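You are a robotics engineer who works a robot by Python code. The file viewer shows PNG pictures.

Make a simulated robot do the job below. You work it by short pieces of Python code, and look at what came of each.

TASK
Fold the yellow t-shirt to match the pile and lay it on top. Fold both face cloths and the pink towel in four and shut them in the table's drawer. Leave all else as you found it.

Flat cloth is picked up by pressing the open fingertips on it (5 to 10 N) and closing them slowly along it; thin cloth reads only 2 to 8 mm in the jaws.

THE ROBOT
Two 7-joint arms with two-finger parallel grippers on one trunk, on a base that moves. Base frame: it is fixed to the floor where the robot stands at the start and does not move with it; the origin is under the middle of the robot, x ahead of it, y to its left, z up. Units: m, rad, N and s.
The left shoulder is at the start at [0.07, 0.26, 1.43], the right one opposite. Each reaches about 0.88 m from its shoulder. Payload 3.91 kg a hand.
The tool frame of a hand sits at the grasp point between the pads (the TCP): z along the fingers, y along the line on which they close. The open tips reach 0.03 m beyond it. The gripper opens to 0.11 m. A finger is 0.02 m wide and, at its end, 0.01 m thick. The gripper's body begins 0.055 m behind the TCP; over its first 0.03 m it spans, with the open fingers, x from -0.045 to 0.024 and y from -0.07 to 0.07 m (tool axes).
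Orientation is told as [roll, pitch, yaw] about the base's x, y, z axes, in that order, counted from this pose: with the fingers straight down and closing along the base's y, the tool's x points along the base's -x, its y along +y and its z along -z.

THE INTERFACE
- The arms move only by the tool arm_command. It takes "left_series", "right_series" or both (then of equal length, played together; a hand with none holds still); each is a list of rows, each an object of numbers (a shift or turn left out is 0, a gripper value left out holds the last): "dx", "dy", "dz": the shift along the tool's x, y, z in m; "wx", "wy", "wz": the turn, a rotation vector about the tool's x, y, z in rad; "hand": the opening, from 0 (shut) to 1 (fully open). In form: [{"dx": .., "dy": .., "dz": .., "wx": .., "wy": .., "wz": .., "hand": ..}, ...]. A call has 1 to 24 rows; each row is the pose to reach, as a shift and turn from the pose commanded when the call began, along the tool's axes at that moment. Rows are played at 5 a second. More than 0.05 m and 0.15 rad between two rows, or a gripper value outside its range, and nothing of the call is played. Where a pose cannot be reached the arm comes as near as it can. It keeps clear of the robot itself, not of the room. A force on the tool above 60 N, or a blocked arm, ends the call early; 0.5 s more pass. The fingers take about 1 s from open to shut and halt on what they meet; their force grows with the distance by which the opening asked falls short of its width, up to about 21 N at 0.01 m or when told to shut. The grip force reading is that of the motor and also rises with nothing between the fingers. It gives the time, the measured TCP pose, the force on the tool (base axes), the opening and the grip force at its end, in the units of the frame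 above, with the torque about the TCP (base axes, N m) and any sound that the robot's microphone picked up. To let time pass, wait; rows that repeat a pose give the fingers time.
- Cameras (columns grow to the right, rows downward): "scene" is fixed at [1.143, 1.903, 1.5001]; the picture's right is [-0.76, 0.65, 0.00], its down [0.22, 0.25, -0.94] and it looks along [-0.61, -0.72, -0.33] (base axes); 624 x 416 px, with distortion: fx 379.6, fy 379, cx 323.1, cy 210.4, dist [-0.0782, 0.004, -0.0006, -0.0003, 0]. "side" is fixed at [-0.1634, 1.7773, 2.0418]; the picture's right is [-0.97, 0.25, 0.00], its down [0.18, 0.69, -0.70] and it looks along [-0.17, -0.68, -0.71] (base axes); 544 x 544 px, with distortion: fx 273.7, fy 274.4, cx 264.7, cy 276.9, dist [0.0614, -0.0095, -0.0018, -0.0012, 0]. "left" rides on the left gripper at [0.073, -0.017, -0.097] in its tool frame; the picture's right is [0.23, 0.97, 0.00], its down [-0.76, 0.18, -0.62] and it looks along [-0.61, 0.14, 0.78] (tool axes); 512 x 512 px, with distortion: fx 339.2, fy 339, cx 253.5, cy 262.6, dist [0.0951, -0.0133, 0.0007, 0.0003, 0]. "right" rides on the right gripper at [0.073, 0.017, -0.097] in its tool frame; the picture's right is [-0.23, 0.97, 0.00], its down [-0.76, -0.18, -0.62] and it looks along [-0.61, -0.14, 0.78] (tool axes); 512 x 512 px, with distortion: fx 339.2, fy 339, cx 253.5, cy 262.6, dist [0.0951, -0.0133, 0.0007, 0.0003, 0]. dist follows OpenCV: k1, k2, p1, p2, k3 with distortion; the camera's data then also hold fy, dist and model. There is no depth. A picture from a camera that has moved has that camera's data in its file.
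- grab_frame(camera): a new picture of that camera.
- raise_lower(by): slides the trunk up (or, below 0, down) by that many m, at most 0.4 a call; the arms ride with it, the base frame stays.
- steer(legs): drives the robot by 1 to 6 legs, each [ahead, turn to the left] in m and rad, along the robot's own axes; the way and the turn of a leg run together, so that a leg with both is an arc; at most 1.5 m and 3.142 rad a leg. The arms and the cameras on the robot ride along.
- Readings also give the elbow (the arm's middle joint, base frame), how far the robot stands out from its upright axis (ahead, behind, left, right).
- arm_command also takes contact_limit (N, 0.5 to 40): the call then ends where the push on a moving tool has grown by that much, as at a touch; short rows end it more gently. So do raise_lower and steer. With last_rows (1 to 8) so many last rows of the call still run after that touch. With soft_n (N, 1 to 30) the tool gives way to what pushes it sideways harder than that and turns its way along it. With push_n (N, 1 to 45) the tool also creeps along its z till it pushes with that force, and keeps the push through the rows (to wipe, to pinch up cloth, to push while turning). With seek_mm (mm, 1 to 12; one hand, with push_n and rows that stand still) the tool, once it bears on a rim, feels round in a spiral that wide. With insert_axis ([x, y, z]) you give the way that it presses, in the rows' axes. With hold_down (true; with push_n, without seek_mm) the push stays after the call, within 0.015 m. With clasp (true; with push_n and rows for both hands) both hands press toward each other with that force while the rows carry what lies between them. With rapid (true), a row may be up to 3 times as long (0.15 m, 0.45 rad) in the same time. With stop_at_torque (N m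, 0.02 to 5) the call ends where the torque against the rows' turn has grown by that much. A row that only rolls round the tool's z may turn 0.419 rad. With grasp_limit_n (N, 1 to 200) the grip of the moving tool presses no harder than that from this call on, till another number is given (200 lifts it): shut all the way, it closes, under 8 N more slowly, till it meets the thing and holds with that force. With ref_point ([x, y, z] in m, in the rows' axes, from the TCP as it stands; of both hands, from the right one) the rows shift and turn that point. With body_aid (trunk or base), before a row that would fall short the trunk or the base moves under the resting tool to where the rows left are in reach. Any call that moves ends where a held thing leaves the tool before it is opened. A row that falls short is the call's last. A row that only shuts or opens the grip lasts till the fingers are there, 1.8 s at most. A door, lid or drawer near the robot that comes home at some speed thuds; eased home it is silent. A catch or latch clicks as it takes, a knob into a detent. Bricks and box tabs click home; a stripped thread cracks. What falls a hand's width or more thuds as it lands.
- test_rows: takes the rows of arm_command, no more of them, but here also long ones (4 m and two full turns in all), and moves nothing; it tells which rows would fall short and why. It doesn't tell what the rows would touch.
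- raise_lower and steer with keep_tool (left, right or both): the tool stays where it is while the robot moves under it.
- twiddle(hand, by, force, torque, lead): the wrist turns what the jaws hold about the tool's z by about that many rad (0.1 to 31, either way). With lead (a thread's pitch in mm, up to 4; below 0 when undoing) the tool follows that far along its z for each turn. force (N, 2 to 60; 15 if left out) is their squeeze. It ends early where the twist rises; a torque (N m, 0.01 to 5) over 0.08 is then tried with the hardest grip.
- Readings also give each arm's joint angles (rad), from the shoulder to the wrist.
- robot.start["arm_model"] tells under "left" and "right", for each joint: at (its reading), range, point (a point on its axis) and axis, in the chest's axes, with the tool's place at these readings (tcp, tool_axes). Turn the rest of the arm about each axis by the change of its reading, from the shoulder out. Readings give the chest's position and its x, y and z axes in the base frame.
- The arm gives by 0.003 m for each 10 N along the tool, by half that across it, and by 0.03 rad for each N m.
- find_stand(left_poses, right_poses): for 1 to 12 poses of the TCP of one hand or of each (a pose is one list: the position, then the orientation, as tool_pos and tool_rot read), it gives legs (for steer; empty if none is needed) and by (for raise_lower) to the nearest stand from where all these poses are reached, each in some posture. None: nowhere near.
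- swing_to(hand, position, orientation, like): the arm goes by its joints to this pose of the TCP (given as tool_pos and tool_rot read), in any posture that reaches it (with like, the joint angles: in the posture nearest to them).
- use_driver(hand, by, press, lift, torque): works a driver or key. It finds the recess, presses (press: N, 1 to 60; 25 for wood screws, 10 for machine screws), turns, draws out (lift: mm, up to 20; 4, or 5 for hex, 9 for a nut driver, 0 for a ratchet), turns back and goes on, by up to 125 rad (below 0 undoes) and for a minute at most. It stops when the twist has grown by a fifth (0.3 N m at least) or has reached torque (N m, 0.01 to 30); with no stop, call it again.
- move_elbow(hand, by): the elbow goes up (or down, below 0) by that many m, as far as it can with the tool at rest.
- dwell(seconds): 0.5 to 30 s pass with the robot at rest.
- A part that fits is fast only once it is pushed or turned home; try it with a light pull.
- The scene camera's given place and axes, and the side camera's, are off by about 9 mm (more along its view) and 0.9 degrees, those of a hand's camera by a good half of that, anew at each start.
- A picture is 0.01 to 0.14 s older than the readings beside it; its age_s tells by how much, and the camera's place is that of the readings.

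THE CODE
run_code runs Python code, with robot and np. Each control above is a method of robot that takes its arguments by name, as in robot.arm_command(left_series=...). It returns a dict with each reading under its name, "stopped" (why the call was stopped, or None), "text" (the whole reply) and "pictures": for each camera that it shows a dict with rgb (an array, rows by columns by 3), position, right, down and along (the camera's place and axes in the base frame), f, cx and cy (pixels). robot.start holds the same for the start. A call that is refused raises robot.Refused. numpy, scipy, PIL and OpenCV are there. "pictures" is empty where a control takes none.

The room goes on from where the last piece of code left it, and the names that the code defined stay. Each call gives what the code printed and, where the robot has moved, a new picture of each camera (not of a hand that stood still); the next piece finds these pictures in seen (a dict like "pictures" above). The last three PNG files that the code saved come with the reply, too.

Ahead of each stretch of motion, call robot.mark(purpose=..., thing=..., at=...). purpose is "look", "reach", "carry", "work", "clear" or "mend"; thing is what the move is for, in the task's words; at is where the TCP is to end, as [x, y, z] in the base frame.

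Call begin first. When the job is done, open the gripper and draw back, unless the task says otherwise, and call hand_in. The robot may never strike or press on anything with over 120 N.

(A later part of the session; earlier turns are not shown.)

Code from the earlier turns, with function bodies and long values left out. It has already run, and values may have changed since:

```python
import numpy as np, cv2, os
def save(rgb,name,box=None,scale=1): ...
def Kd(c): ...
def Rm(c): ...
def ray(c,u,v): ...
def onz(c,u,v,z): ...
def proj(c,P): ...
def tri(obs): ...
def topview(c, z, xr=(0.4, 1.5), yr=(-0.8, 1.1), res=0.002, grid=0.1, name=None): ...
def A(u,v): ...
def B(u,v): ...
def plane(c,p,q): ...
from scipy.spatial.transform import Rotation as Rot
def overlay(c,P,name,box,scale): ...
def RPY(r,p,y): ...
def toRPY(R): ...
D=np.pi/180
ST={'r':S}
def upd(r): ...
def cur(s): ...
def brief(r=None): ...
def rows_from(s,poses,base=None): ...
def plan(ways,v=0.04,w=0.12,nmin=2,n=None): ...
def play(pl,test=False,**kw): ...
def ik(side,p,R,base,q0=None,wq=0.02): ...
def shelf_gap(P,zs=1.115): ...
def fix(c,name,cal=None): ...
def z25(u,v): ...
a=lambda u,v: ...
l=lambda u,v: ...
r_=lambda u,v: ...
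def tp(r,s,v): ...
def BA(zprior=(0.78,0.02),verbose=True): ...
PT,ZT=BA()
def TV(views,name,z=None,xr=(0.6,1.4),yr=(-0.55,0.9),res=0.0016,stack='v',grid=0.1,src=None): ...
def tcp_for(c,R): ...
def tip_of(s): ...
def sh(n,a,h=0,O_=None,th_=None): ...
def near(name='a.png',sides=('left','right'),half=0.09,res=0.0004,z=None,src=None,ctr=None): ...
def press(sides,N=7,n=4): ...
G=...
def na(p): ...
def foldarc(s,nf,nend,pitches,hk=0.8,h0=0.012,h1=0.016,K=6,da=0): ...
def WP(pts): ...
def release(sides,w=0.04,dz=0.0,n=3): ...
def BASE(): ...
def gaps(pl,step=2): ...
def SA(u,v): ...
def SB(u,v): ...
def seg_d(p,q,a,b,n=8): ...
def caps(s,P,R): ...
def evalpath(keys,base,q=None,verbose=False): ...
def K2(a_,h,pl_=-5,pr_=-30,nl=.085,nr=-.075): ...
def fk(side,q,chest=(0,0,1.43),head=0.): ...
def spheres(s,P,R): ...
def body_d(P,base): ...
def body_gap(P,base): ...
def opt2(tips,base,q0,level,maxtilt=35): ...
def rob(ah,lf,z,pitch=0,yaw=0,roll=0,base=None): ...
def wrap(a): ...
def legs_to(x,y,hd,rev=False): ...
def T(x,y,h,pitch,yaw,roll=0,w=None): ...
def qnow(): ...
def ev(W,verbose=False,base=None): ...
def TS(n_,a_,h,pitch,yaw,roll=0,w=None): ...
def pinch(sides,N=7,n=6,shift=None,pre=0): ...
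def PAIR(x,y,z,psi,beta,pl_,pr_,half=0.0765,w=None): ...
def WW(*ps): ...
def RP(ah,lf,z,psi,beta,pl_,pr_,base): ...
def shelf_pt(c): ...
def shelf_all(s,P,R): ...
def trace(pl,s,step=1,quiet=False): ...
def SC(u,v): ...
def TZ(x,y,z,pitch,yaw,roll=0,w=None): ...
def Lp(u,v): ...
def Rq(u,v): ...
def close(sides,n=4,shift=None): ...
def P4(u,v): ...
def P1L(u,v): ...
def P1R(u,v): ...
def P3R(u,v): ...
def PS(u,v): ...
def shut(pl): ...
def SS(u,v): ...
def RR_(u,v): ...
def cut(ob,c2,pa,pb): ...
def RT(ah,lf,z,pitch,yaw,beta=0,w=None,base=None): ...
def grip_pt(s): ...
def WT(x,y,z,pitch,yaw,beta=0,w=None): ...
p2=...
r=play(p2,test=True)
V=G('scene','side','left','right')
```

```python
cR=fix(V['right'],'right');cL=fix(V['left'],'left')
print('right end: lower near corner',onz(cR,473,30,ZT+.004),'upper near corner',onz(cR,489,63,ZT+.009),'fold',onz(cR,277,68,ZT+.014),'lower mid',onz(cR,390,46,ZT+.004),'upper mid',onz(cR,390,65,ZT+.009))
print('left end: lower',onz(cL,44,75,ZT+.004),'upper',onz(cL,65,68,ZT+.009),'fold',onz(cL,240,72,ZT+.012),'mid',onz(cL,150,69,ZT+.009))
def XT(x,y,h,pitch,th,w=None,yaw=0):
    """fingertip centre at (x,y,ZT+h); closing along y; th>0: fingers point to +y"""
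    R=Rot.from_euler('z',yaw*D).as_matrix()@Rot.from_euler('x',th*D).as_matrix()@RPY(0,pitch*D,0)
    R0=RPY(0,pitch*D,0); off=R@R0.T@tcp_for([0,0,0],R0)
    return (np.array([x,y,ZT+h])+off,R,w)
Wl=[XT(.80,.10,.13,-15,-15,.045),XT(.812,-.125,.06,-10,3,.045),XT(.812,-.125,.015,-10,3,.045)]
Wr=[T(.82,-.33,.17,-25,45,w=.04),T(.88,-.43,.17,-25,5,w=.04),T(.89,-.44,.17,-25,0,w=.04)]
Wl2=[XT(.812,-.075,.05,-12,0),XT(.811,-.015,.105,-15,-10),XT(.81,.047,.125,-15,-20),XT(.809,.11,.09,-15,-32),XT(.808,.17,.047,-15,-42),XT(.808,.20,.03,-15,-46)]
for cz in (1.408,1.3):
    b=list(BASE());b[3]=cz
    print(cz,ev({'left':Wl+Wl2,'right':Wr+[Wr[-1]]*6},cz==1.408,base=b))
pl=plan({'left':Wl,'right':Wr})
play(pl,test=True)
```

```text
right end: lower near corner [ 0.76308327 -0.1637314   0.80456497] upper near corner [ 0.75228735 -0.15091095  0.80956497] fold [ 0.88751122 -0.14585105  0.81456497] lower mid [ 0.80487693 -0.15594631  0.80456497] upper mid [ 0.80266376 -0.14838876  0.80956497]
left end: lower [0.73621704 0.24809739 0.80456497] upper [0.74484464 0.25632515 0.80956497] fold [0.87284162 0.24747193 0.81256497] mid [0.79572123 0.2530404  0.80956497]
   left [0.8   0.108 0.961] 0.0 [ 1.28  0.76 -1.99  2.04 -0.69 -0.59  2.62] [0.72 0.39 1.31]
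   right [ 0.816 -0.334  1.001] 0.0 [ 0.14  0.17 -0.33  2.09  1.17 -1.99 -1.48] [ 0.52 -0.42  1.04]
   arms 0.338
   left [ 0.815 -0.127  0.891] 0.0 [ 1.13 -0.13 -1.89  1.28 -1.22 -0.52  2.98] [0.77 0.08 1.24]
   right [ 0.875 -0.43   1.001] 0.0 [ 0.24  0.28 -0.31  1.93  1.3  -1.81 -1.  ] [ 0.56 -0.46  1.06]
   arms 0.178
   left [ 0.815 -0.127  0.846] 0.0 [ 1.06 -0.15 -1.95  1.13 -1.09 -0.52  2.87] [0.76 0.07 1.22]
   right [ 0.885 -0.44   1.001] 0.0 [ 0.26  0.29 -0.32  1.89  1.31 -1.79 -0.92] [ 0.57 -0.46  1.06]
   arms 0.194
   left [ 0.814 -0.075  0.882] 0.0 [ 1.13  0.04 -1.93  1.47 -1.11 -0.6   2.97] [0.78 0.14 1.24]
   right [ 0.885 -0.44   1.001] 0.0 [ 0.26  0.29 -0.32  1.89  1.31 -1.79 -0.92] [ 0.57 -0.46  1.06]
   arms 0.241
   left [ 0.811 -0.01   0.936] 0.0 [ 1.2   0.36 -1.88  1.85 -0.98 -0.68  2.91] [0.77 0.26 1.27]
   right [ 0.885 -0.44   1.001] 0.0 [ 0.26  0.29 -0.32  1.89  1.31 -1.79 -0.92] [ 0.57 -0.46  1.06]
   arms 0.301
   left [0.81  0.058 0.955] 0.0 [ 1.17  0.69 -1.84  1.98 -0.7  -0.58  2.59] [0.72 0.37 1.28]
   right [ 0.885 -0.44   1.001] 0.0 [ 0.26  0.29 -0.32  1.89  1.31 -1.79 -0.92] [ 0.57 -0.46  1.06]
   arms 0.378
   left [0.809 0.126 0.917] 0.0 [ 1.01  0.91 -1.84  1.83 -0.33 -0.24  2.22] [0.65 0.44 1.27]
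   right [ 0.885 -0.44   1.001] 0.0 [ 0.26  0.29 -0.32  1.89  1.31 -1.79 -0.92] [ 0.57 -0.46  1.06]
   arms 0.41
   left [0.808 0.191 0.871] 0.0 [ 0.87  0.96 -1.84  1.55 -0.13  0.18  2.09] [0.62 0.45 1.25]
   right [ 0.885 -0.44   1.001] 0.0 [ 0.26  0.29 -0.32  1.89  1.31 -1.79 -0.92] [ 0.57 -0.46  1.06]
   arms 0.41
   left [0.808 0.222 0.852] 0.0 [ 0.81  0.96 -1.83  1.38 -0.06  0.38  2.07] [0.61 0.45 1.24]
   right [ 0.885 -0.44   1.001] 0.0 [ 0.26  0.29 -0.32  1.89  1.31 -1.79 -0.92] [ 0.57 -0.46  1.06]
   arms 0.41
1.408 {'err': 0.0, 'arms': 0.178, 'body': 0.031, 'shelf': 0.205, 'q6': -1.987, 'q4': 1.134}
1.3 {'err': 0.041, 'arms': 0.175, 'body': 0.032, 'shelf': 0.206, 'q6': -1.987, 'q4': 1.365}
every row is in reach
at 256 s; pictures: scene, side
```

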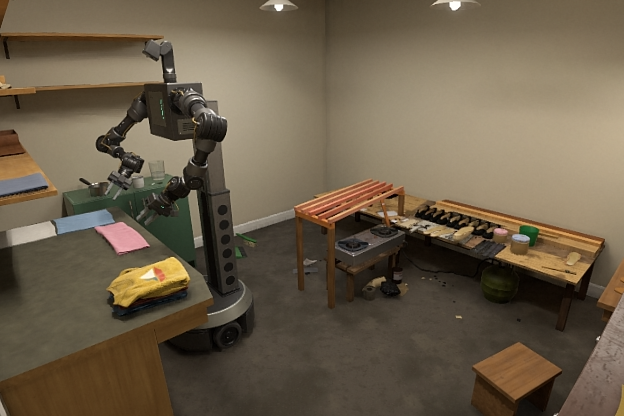

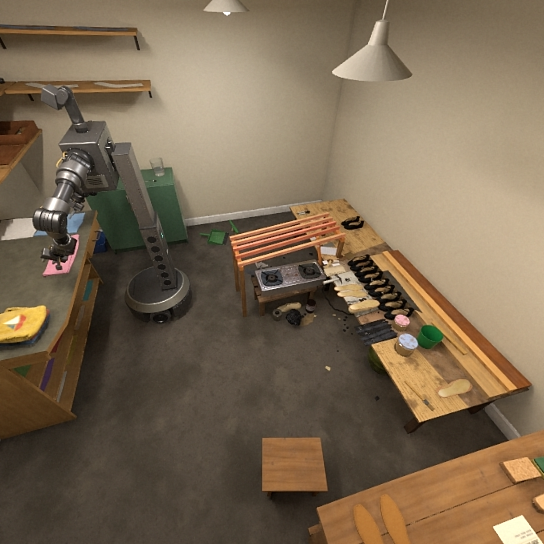

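```python
def tk(W):
    n=max(len(v) for v in W.values())
    r=robot.test_rows(**{s+'_series':rows_from(s,[(p,R,None) for p,R,h in (v+[v[-1]]*(n-len(v)))]) for s,v in W.items()}); print(r['text']); return 'every row' in r['text']
Wl=[XT(.80,.10,.13,-15,-15,.045),XT(.812,-.11,.06,-10,2,.045),XT(.812,-.127,.018,-10,3,.045)]
Wr=[T(.83,-.33,.15,-30,45,w=.04),T(.91,-.43,.14,-30,5,w=.04),T(.92,-.44,.14,-30,0,w=.04)]
ok=tk({'left':Wl+Wl2,'right':Wr})
pl=plan({'left':Wl,'right':Wr})
if ok and 'every row' in play(pl,test=True)['text']:
    robot.mark(purpose='reach',thing='pink towel',at=[float(v) for v in Wl[-1][0]])
    play(pl); brief(); print(qnow())
    V=G('left','right'); near('a.png',('left',),src=V,z=ZT+.007,res=0.0003)
```

```text
every row is in reach
every row is in reach
t 261.8 stopped None base [0.3709, -0.1066, 0.005] chest z 1.4082
  left [ 0.8152 -0.1295  0.8498] [  2.9 -10.1  -0.8] F [-0.1, -0.5, -0.1] w 0.0457 g 0.0 elb [0.749, 0.079, 1.202]
  right [ 0.9118 -0.4405  0.9704] [  0.1 -29.8   0. ] F [-0.3, 0.5, 0.6] w 0.0382 g 0.0 elb [0.699, -0.634, 1.333]
{'left': [1.002, -0.12, -1.808, 1.126, -1.152, -0.62, 2.777], 'right': [1.339, 0.859, -2.012, 1.813, -0.593, -0.67, 2.285]}
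at 262 s; pictures: scene, right, left, side, a.png
```

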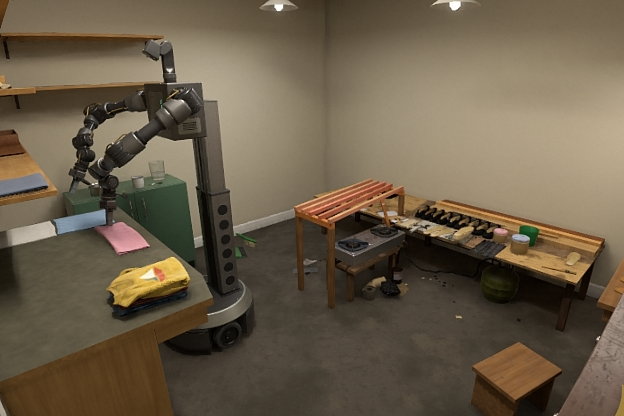

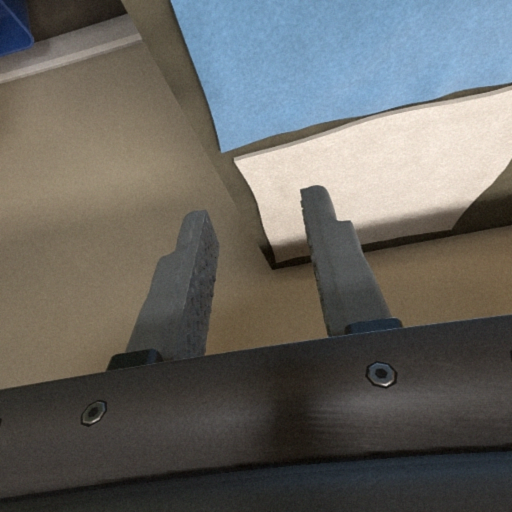

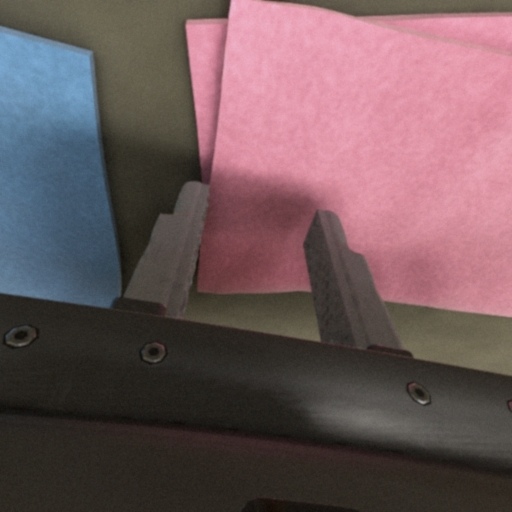

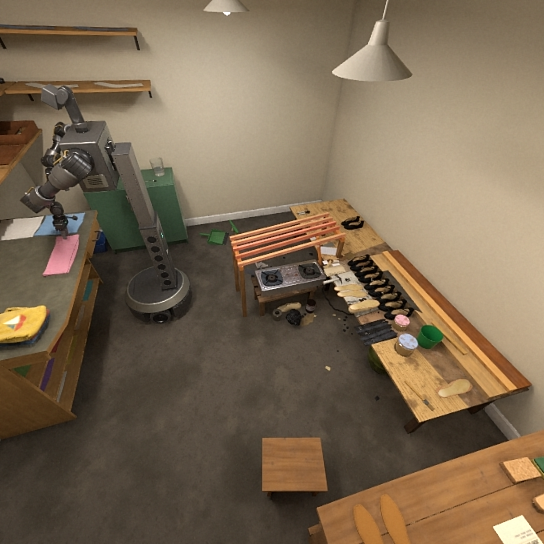

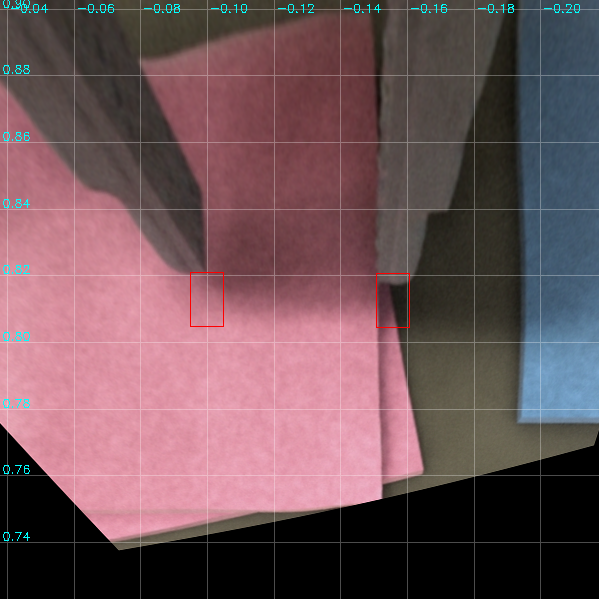

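```python
robot.mark(purpose='reach',thing='pink towel',at=[0.813,-0.131,0.835])
play(plan({'left':[XT(.810,-.129,.008,-10,4,.045)]},v=0.01,n=2))
press(['left'],N=7,n=4)
pinch(['left'],N=7,n=6,shift={'left':[0,0.012,0]})
V=G('left')
```

```text
press: None [('left', array([ 0.8105, -0.1292,  0.8063]), [-1.7, 0.2, 6.4])]
pinch: None [('left', array([ 0.8109, -0.1191,  0.806 ]), [-0.5, -3.2, 8.1], 0.009, 21.0)]
at 265 s; pictures: scene, left, side
```

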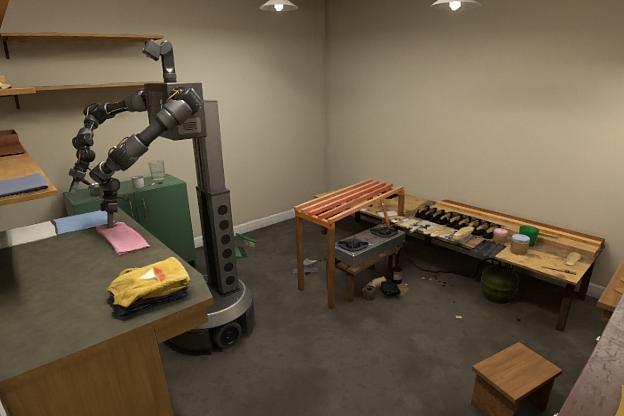

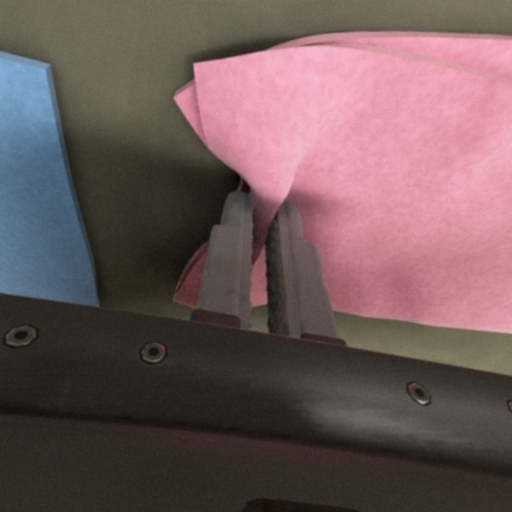

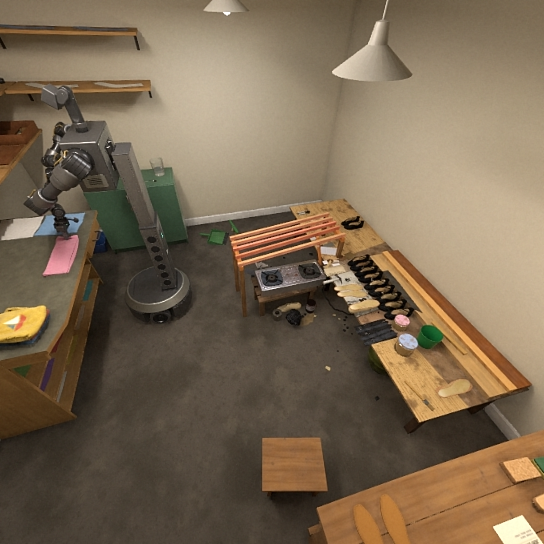

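```python
Wl2=[XT(.811,-.085,.05,-11,0),XT(.811,-.02,.105,-13,-10),XT(.81,.047,.128,-14,-21),XT(.809,.11,.095,-14,-34),XT(.808,.155,.062,-14,-43),XT(.807,.183,.043,-14,-48)]
pl=shut(plan({'left':Wl2},v=0.03))
if 'every row' in play(pl,test=True)['text']:
    robot.mark(purpose='work',thing='pink towel',at=[float(v) for v in Wl2[-1][0]])
    play(pl); brief()
    V=G(); save(V['scene']['rgb'],'b.png',box=(70,190,190,280),scale=8); save(V['side']['rgb'],'c.png',box=(10,200,120,300),scale=8)
```

```text
every row is in reach
t 269.1 stopped None base [0.3709, -0.1066, 0.005] chest z 1.4086
  left [0.8072 0.209  0.8632] [-48.4  -9.   10.3] F [2.5, -0.2, -1.3] w 0.0075 g 17.7 elb [0.586, 0.448, 1.219]
  right [ 0.912  -0.4402  0.9703] [  0.  -29.8   0.1] F [-0.4, 0.4, 0.5] w 0.0382 g 0.1 elb [0.699, -0.634, 1.334]
at 270 s; pictures: scene, left, side, b.png, c.png
```

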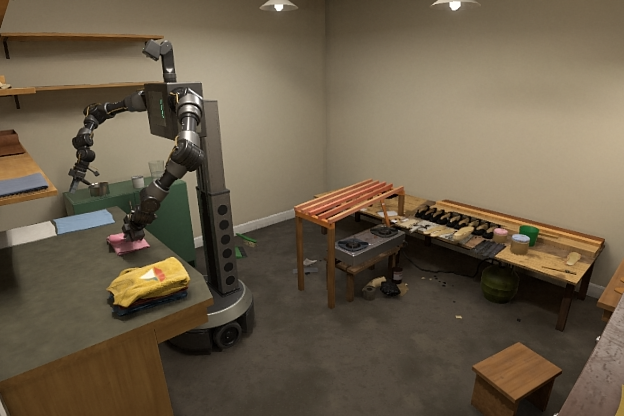

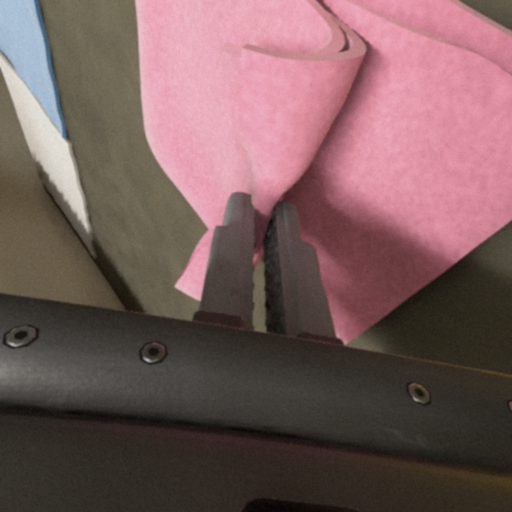

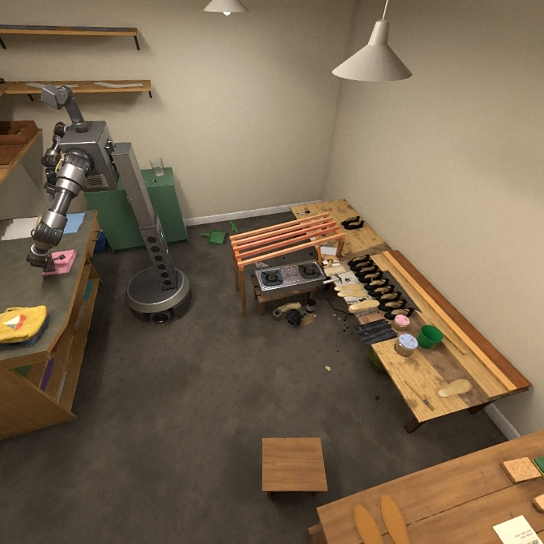

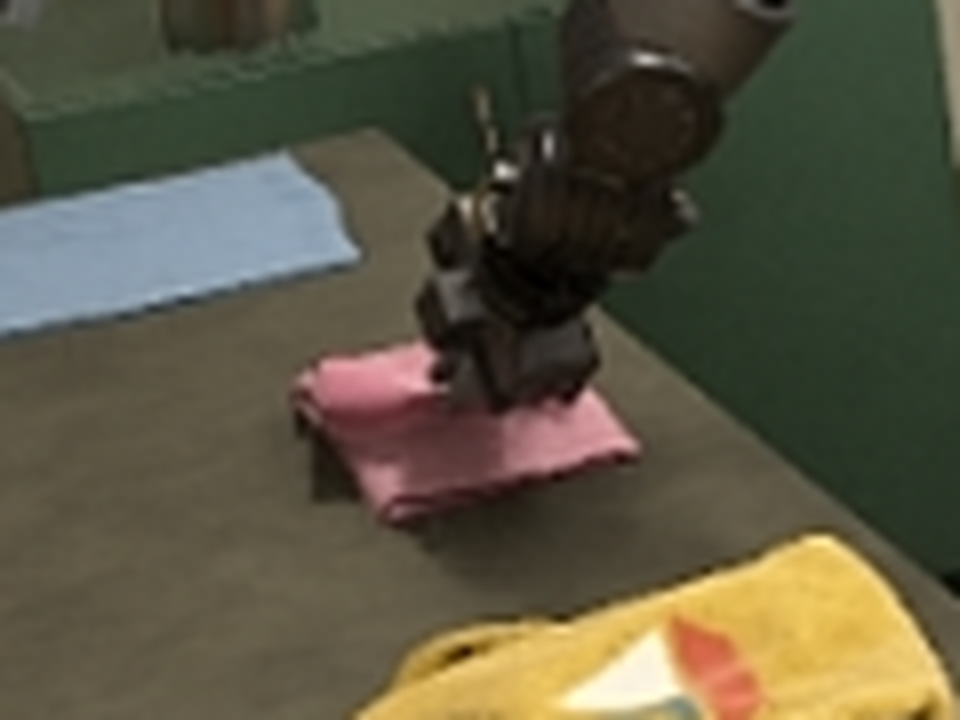

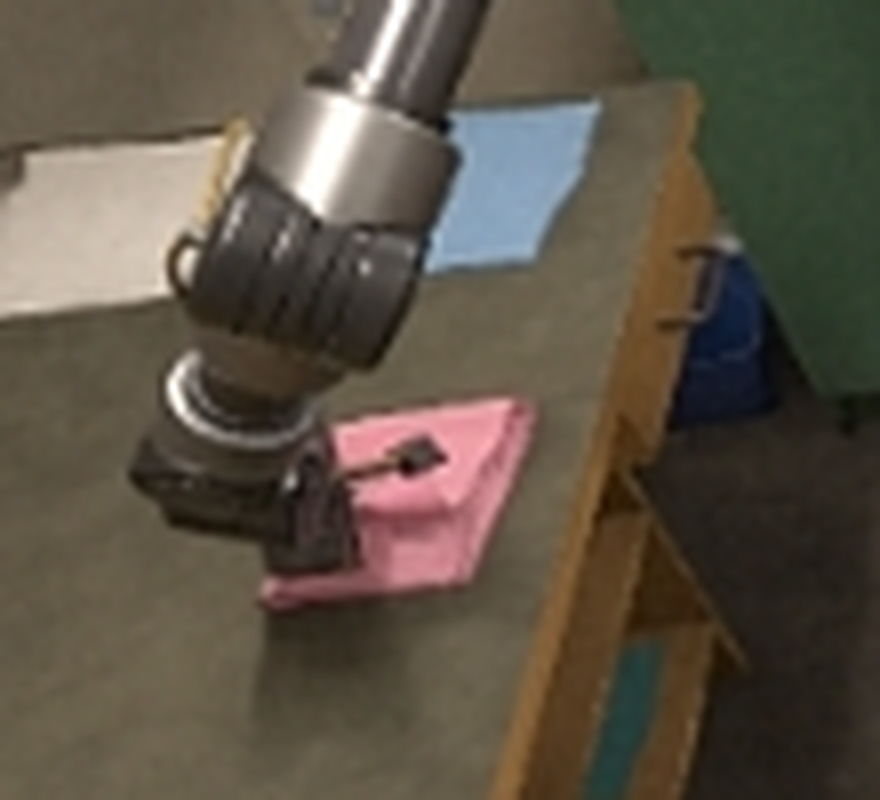

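```python
cL=fix(V['left'],'left');cS=fix(V['side'],'side');cC=fix(V['scene'],'scene')
for z in (.012,.02,.03):
    print(z,'hand',onz(cL,139,5,ZT+z).round(3),onz(cL,146,130,ZT+z).round(3),'side',onz(cS,10+525/8,200+398/8,ZT+z).round(3),onz(cS,10+340/8,200+422/8,ZT+z).round(3),'scene',onz(cC,70+298/8,190+385/8,ZT+z).round(3))
print('left end',onz(cL,345,343,ZT+.008).round(3),onz(cL,511,222,ZT+.008).round(3))
print('curl',tri([(cL,362,52),(cS,10+452/8,200+508/8)]))
TV(['scene','side','left'],'a.png',z=ZT+.015,xr=(0.66,0.96),yr=(-0.05,0.33),res=0.0008,src=V,grid=0.05,stack='h')
```

```text
0.012 hand [0.8   0.031 0.813] [0.879 0.032 0.813] side [0.731 0.035 0.813] [0.867 0.036 0.813] scene [0.867 0.044 0.813]
0.02 hand [0.794 0.046 0.821] [0.868 0.047 0.821] side [0.725 0.046 0.821] [0.86  0.047 0.821] scene [0.87  0.066 0.821]
0.03 hand [0.787 0.065 0.831] [0.854 0.066 0.831] side [0.718 0.06  0.831] [0.852 0.061 0.831] scene [0.874 0.093 0.831]
left end [0.879 0.248 0.809] [0.772 0.255 0.809]
curl (array([0.74695652, 0.19115503, 0.82737527]), [0.0021, 0.0021])
at 270 s; pictures: a.png
```

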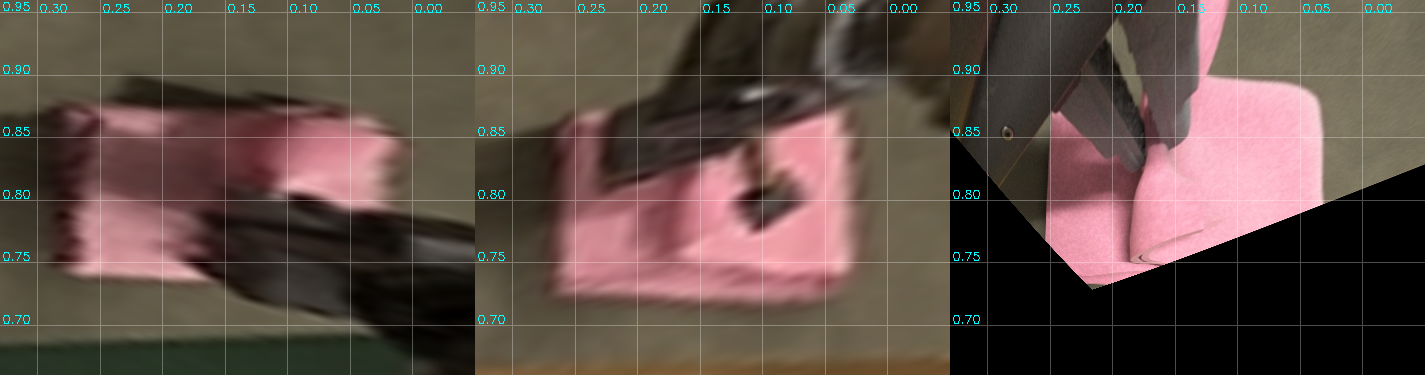

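```python
p1=shut(plan({'left':[XT(.806,.207,.034,-14,-50)]},v=0.012,n=3))
W3=[XT(.806,.222,.036,-14,-50,.028),XT(.806,.27,.038,-14,-50,.032),XT(.80,.30,.07,-14,-42,.04),XT(.80,.28,.13,-14,-28,.04)]
if tk({'left':[XT(.806,.207,.034,-14,-50)]+W3}):
    robot.mark(purpose='work',thing='pink towel',at=[float(v) for v in p1['left'][-1][0]])
    play(p1)
    robot.mark(purpose='clear',thing='pink towel',at=[float(v) for v in W3[-1][0]])
    release(['left'],w=0.026,dz=0.002,n=3)
    play(plan({'left':W3},v=0.03)); brief()
    V=G(); save(V['scene']['rgb'],'b.png',box=(70,190,190,280),scale=8)
    TV(['scene','side','left'],'a.png',z=ZT+.015,xr=(0.66,0.96),yr=(-0.05,0.33),res=0.0008,src=V,grid=0.05,stack='h')
```

```text
every row is in reach
t 274.1 stopped None base [0.3709, -0.1066, 0.005] chest z 1.4097
  left [0.8007 0.2949 0.9582] [-28.6 -12.4   6.7] F [1.5, -0.3, -0.7] w 0.0405 g 0.0 elb [0.557, 0.502, 1.314]
  right [ 0.912  -0.44    0.9702] [  0.  -29.8   0.1] F [-0.5, 0.5, 0.7] w 0.0382 g 0.0 elb [0.699, -0.634, 1.334]
at 274 s; pictures: scene, left, side, b.png, a.png
```

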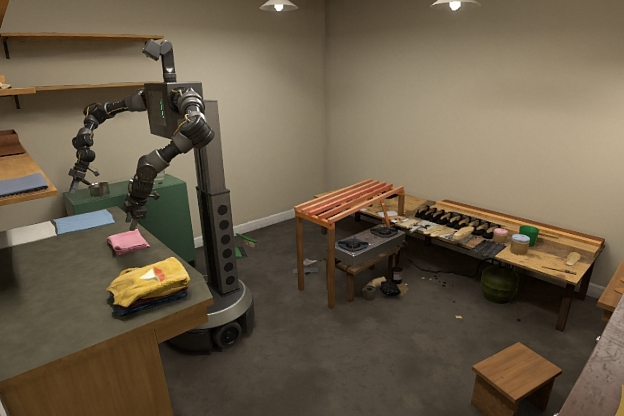

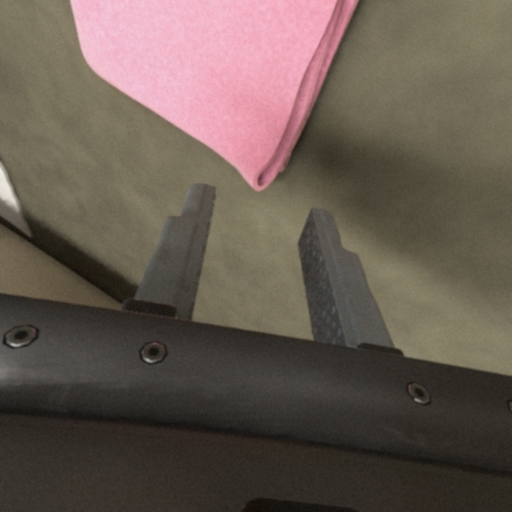

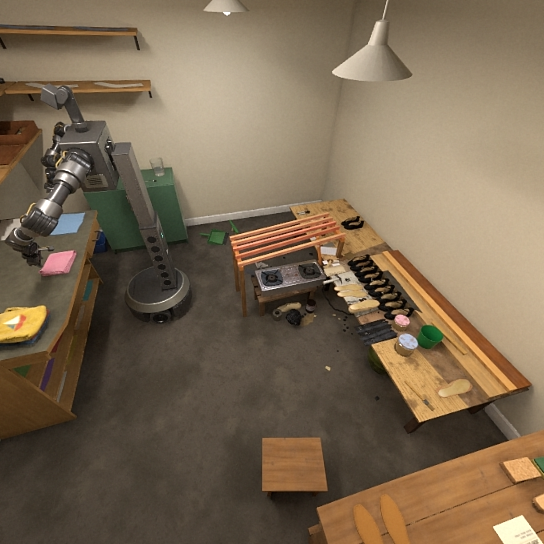

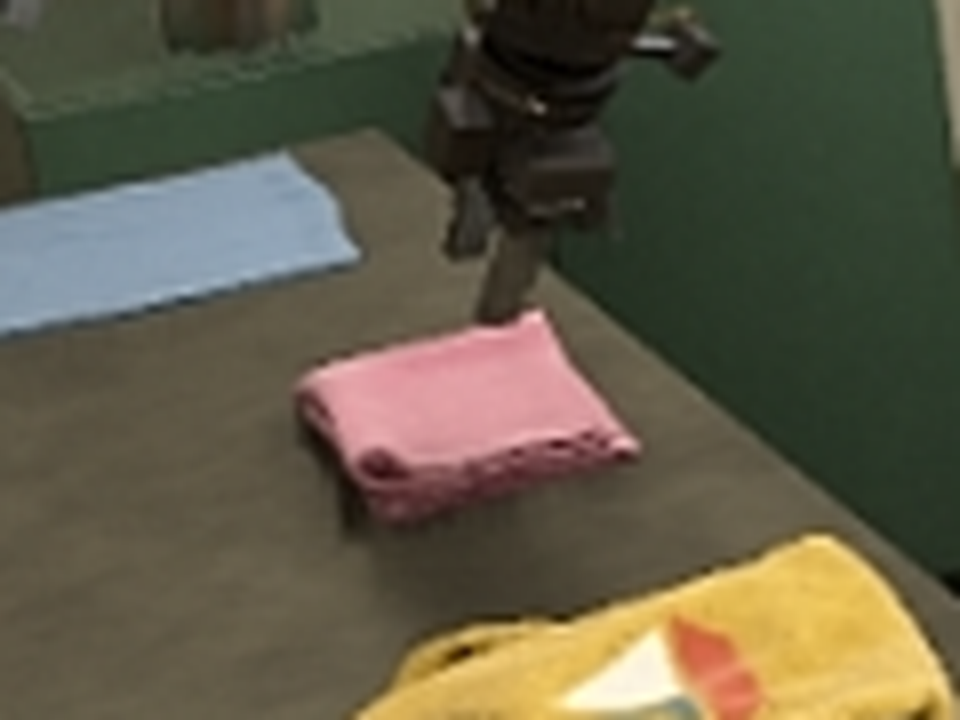

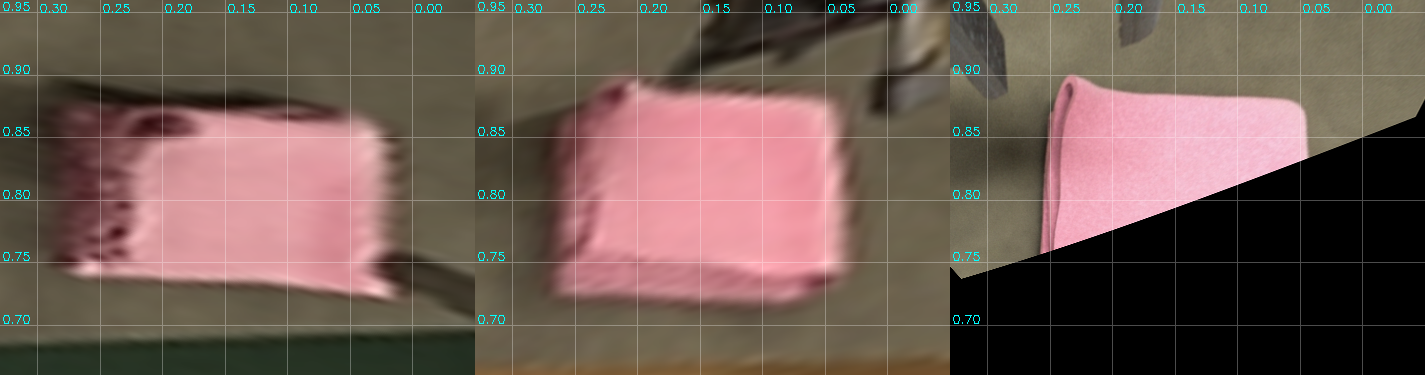

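```python
V=G()
TV(['right','side','scene'],'a.png',z=ZT+.003,xr=(0.7,1.4),yr=(-0.56,-0.1),res=0.001,src=V,grid=0.05,stack='h')
```

```text
at 274 s; pictures: a.png
```

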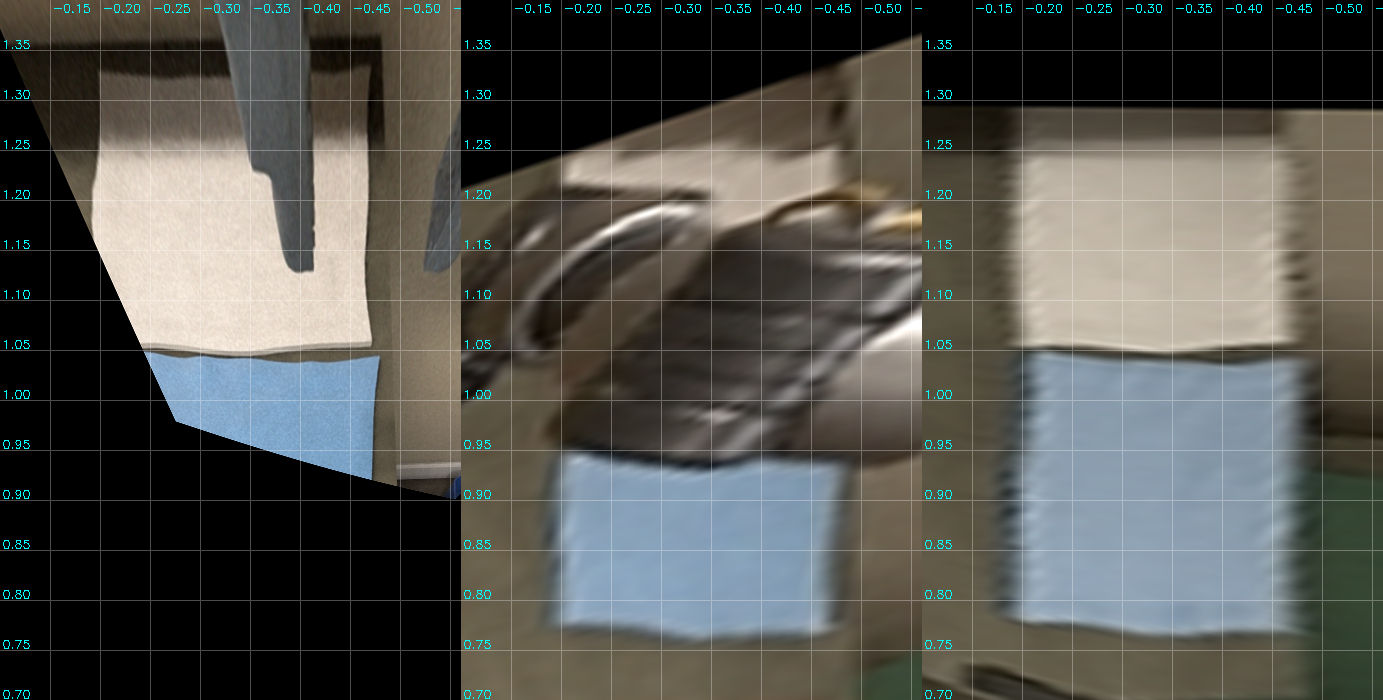

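```python
def foldkeys(x0,x1,y0,y1,p0,p1,H=0.105,hend=0.022):
    fr=[0.12,0.33,0.54,0.75,0.92,1.0];hs=[0.38*H,0.81*H,H,0.72*H,0.38*H,hend]
    return [T(x0+(x1-x0)*f,y0+(y1-y0)*f,h,p0+(p1-p0)*f,0) for f,h in zip(fr,hs)]
BL=[T(1.04,-.229,.01,-15,0),T(1.04,-.245,.003,-15,0)]+foldkeys(1.04,.80,-.245,-.23,-15,-48)
BR=[T(1.034,-.459,.01,-15,0),T(1.034,-.443,.003,-15,0)]+foldkeys(1.034,.793,-.443,-.428,-15,-48)
WL=[T(1.06,-.23,.003,-35,0),T(.94,-.07,.03,-35,0),T(.76,-.065,.02,-35,0)]+foldkeys(.76,1.0,-.065,-.065,-35,0)
WR=[T(1.06,-.435,.003,-35,0),T(.94,-.275,.03,-35,0),T(.76,-.27,.02,-35,0)]+foldkeys(.76,1.0,-.27,-.27,-35,0)
for b in [(0.44,-0.13,-20*D,1.3),(0.44,-0.13,-20*D,1.41),(0.45,-0.27,0,1.3),(0.45,-0.27,0,1.41),(0.40,-0.27,0,1.35),(0.42,-0.18,-15*D,1.35),(0.47,-0.2,-15*D,1.38),(0.371,-0.107,-20*D,1.3)]:
    print(np.round(b,2),ev({'left':BL,'right':BR},base=b),ev({'left':WL,'right':WR},base=b))
def fs(Wd):
    r=robot.find_stand(**{s+'_poses':[[float(v) for v in np.r_[p,toRPY(R)]] for p,R,h in W] for s,W in Wd.items()}); return r['text']
print(fs({'left':[BL[0],BL[-1],WL[0],WL[2],WL[-1]],'right':[BR[0],BR[-1],WR[0],WR[2],WR[-1]]}))
```

```text
[ 0.44 -0.13 -0.35  1.3 ] {'err': 0.101, 'arms': 0.045, 'body': 0.05, 'shelf': 0.067, 'q6': -1.987, 'q4': 0.82} {'err': 0.024, 'arms': 0.053, 'body': -0.025, 'shelf': 0.074, 'q6': -1.987, 'q4': 0.848}
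[ 0.44 -0.13 -0.35  1.41] {'err': 0.009, 'arms': 0.046, 'body': 0.025, 'shelf': 0.08, 'q6': -1.841, 'q4': 0.22} {'err': 0.037, 'arms': 0.053, 'body': 0.012, 'shelf': 0.074, 'q6': -1.74, 'q4': 0.509}
[ 0.45 -0.27  0.    1.3 ] {'err': 0.064, 'arms': 0.046, 'body': 0.049, 'shelf': 0.09, 'q6': -1.98, 'q4': 1.025} {'err': 0.013, 'arms': 0.052, 'body': -0.004, 'shelf': 0.074, 'q6': -1.987, 'q4': 1.202}
[ 0.45 -0.27  0.    1.41] {'err': 0.006, 'arms': 0.045, 'body': 0.03, 'shelf': 0.091, 'q6': -1.688, 'q4': 0.564} {'err': 0.0, 'arms': 0.053, 'body': 0.002, 'shelf': 0.074, 'q6': -1.733, 'q4': 0.685}
[ 0.4  -0.27  0.    1.35] {'err': 0.015, 'arms': 0.046, 'body': 0.027, 'shelf': 0.095, 'q6': -1.764, 'q4': 0.348} {'err': 0.003, 'arms': 0.053, 'body': -0.018, 'shelf': 0.072, 'q6': -1.872, 'q4': 0.607}
[ 0.42 -0.18 -0.26  1.35] {'err': 0.057, 'arms': 0.046, 'body': 0.044, 'shelf': 0.084, 'q6': -1.987, 'q4': 0.633} {'err': 0.0, 'arms': 0.053, 'body': -0.028, 'shelf': 0.074, 'q6': -1.913, 'q4': 0.409}
[ 0.47 -0.2  -0.26  1.38] {'err': 0.028, 'arms': 0.036, 'body': 0.041, 'shelf': 0.069, 'q6': -1.987, 'q4': 0.903} {'err': 0.0, 'arms': 0.053, 'body': -0.017, 'shelf': 0.074, 'q6': -1.894, 'q4': 0.698}
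[ 0.37 -0.11 -0.35  1.3 ] {'err': 0.065, 'arms': 0.043, 'body': 0.025, 'shelf': 0.092, 'q6': -1.987, 'q4': 0.248} {'err': 0.045, 'arms': 0.053, 'body': 0.024, 'shelf': 0.074, 'q6': -1.987, 'q4': 0.56}
legs: [[0.0, -0.785], [0.2121, 0.0], [0.0, 0.785]]
by: -0.1
at 274 s; pictures: scene, side
```

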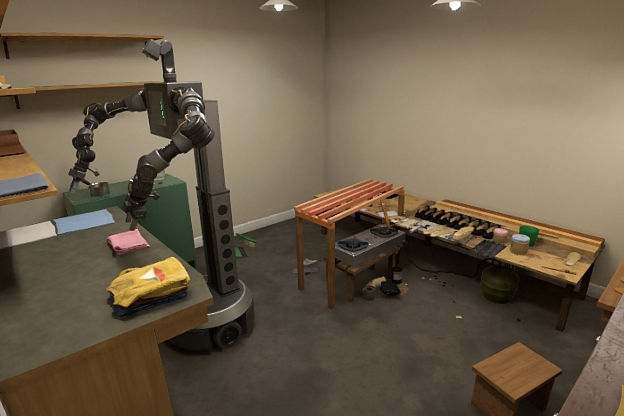

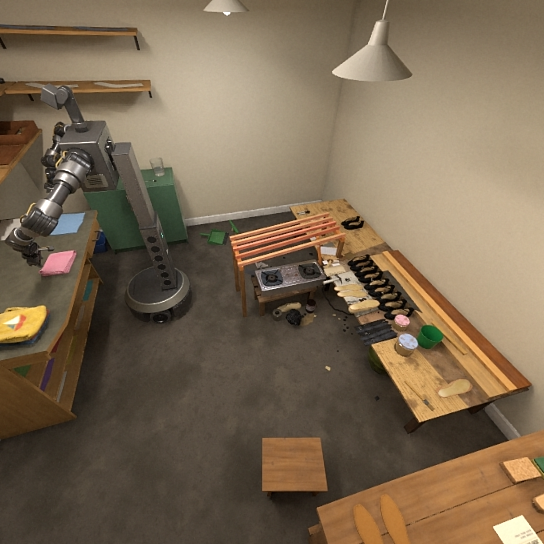

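```python
def xf(P,b):
    b0=BASE();Rz=Rot.from_euler('z',b0[2]-b[2]).as_matrix()
    return [(Rz@(np.array(p)-[b[0],b[1],b[3]])+[b0[0],b0[1],b0[3]],Rz@R,None) for p,R,h in P]
def tkb(W,b,q=True):
    n=max(len(v) for v in W.values())
    r=robot.test_rows(**{s+'_series':rows_from(s,xf(v+[v[-1]]*(n-len(v)),b)) for s,v in W.items()})
    import re
    return re.sub(r';[^)]*\)',')',r['text']).replace('\n',' | ') if q else r['text']
up=lambda P,dz:(P[0]+[0,0,dz],P[1],P[2])
for b in [(0.45,-0.27,0,1.41),(0.45,-0.27,0,1.33),(0.40,-0.27,0,1.35),(0.42,-0.33,0,1.38),(0.45,-0.33,0,1.41),(0.47,-0.2,-15*D,1.41),(0.44,-0.13,-20*D,1.38)]:
    print(np.round(b,2)); print('   B',tkb({'left':[up(BL[0],.08)]+BL,'right':[up(BR[0],.08)]+BR},b)); print('   W',tkb({'left':[up(WL[0],.06)]+WL,'right':[up(WR[0],.06)]+WR},b))
```

```text
[ 0.45 -0.27  0.    1.41]
   B every row is in reach
   W right hand would fall short: row 8, 9, 10 (row 8: the arm would meet the robot's body)
[ 0.45 -0.27  0.    1.33]
   B left hand would fall short: row 5, 6, 7, 8, 9 (row 5: joint 5, 7 at its end (1 is at the shoulder)) | right hand would fall short: row 6, 7, 8, 9 (row 6: joint 5, 7 at its end (1 is at the shoulder))
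   W left hand would fall short: row 7, 8, 9, 10 (row 7: the arm would meet the robot's body) | right hand would fall short: row 9, 10 (row 9: the arm would meet the robot's body)
[ 0.4  -0.27  0.    1.35]
   B left hand would fall short: row 6, 7, 8, 9 (row 6: joint 5, 7 at its end (1 is at the shoulder)) | right hand would fall short: row 7 (row 7: joint 5, 7 at its end (1 is at the shoulder))
   W left hand would fall short: row 5 (row 5: the arm can't take that pose from this posture) | right hand would fall short: row 8, 9, 10 (row 8: the arm would meet the robot's body)
[ 0.42 -0.33  0.    1.38]
   B left hand would fall short: row 6, 7 (row 6: joint 5, 7 at its end (1 is at the shoulder))
   W right hand would fall short: row 8, 9, 10 (row 8: the arm would meet the robot's body)
[ 0.45 -0.33  0.    1.41]
   B every row is in reach
   W right hand would fall short: row 8, 9, 10 (row 8: the arm would meet the robot's body)
[ 0.47 -0.2  -0.26  1.41]
   B left hand would fall short: row 5, 6, 7, 8, 9 (row 5: joint 5, 7 at its end (1 is at the shoulder))
   W right hand would fall short: row 8, 9, 10 (row 8: the arm would meet the robot's body)
[ 0.44 -0.13 -0.35  1.38]
   B left hand would fall short: row 5, 6, 7, 8, 9 (row 5: joint 5, 7 at its end (1 is at the shoulder))
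   W right hand would fall short: row 9, 10 (row 9: the arm would meet the robot's body)
at 274 s; pictures: scene, side
```

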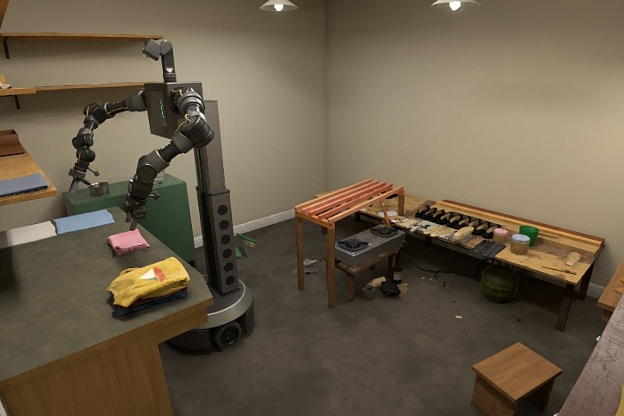

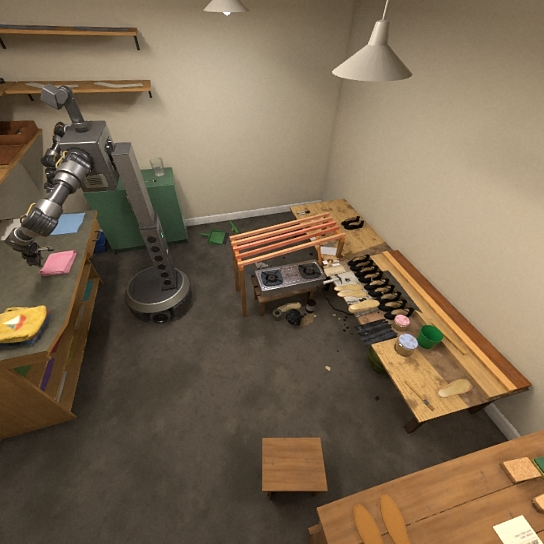

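```python
B2=[XT(.84,-.22,.06,-10,-3),XT(.84,-.22,.006,-10,-4),XT(.838,-.26,.045,-11,3),XT(.836,-.33,.085,-13,20),XT(.834,-.39,.055,-14,38),XT(.832,-.425,.03,-14,50)]
for b in [(0.45,-0.24,0,1.41),(0.45,-0.27,0,1.41),(0.47,-0.25,0,1.425),(0.45,-0.27,8*D,1.41),(0.45,-0.21,0,1.42)]:
    print(np.round(b,2)); print('   B',tkb({'left':[up(BL[0],.08)]+BL+[T(.8,-.0,.14,-30,0)]*2,'right':[up(BR[0],.08)]+BR+[up(BR[-1],.06)]+B2},b)); print('   W',tkb({'left':[up(WL[0],.06)]+WL,'right':[up(WR[0],.06)]+WR},b))
```

```text
[ 0.45 -0.24  0.    1.41]
   B right hand would fall short: row 9, 10, 14, 15, 16 (row 9: joint 3, 7 at its end (1 is at the shoulder))
   W left hand would fall short: row 7 (row 7: the arm would meet the robot's body)
[ 0.45 -0.27  0.    1.41]
   B left hand would fall short: row 10 (row 10: the arm can't take that pose from this posture) | right hand would fall short: row 14, 15, 16 (row 14: the arm would meet the robot's body)
   W right hand would fall short: row 8, 9, 10 (row 8: the arm would meet the robot's body)
[ 0.47 -0.25  0.    1.42]
   B right hand would fall short: row 9, 10, 14, 15, 16 (row 9: joint 3, 7 at its end (1 is at the shoulder))
   W every row is in reach
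[ 0.45 -0.27  0.14  1.41]
   B left hand would fall short: row 3 (row 3: the arm would meet the robot's body) | right hand would fall short: row 14, 15, 16 (row 14: the arm would meet the robot's body)
   W every row is in reach
[ 0.45 -0.21  0.    1.42]
   B left hand would fall short: row 3 (row 3: the arm would meet the robot's body) | right hand would fall short: row 11, 12, 13, 14, 15, 16 (row 11: the arm would meet the robot's body)
   W every row is in reach
at 274 s; pictures: scene, side
```

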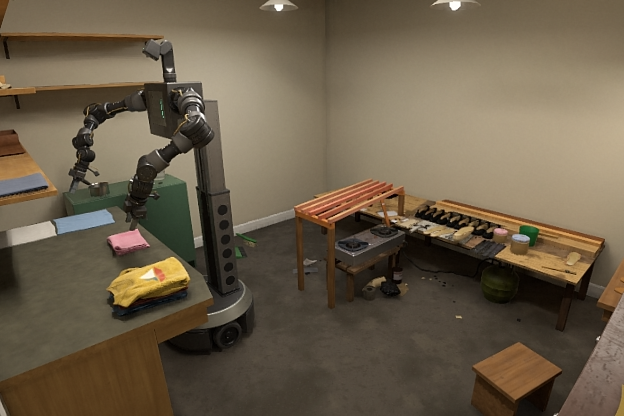

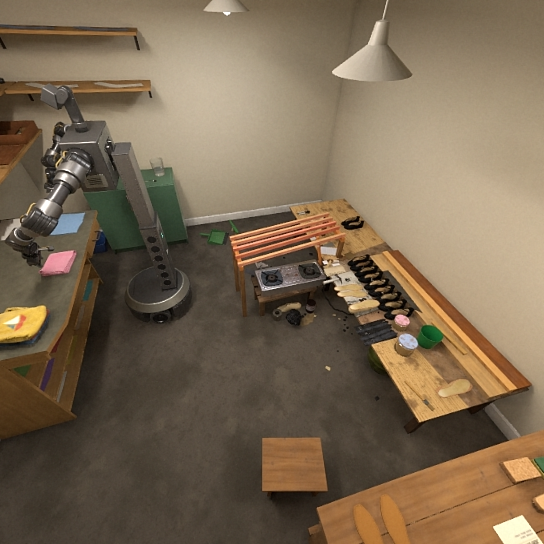

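```python
nb=(0.45,-0.28,0,BASE()[3])
pre={'left':[T(0.99,-.229,.09,-20,0)],'right':[T(0.99,-.459,.09,-20,0)]}
Wd={s:[(p,R,0.034) for p,R,h in xf(P,nb)] for s,P in pre.items()}
pl=plan(Wd)
r=play(pl,test=True); print(trace(pl,'left',quiet=True),trace(pl,'right',quiet=True))
if 'every row' in r['text']:
    robot.mark(purpose='reach',thing='blue face cloth',at=[1.03,-0.229,0.84])
    play(pl); brief(); print(qnow())
    el=np.array(ST['r']['left_elbow'])[:2]-BASE()[:2]; print('elbow radius',np.linalg.norm(el))
    if np.linalg.norm(el)<0.56:
        upd(robot.steer(legs=legs_to(0.45,-0.28,0.0))); brief()
        V=G(); TV(['left','right'],'a.png',z=ZT+.003,xr=(0.85,1.4),yr=(-0.56,-0.1),res=0.0008,src=V,grid=0.05,stack='h')
```

```text
every row is in reach
0.177 0.18
t 277.0 stopped None base [0.3709, -0.1066, 0.005] chest z 1.409
  left [ 0.908  -0.0528  0.9223] [ -0.2 -19.6   0.4] F [0.2, -1.2, -0.7] w 0.0345 g 0.0 elb [0.774, 0.179, 1.231]
  right [ 0.9086 -0.2829  0.9216] [ -0.1 -20.4   0. ] F [0.0, 0.4, 0.7] w 0.0352 g 0.1 elb [0.778, -0.492, 1.288]
{'left': [1.084, 0.145, -1.613, 1.351, -1.161, -0.75, 2.634], 'right': [1.257, 0.414, -1.944, 1.588, -0.901, -0.616, 2.651]}
elbow radius 0.4947798096123163
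t 284.5 stopped None base [0.4491, -0.2838, -0.012] chest z 1.409
  left [ 0.988  -0.2412  0.9223] [ -0.3 -19.6  -0.6] F [0.2, -1.1, -0.8] w 0.0345 g 0.2 elb [0.857, -0.006, 1.23]
  right [ 0.9849 -0.4711  0.921 ] [  0.2 -20.1  -1. ] F [-0.2, 0.4, 0.4] w 0.0352 g 0.1 elb [0.85, -0.678, 1.287]
at 285 s; pictures: scene, right, left, side, a.png
```

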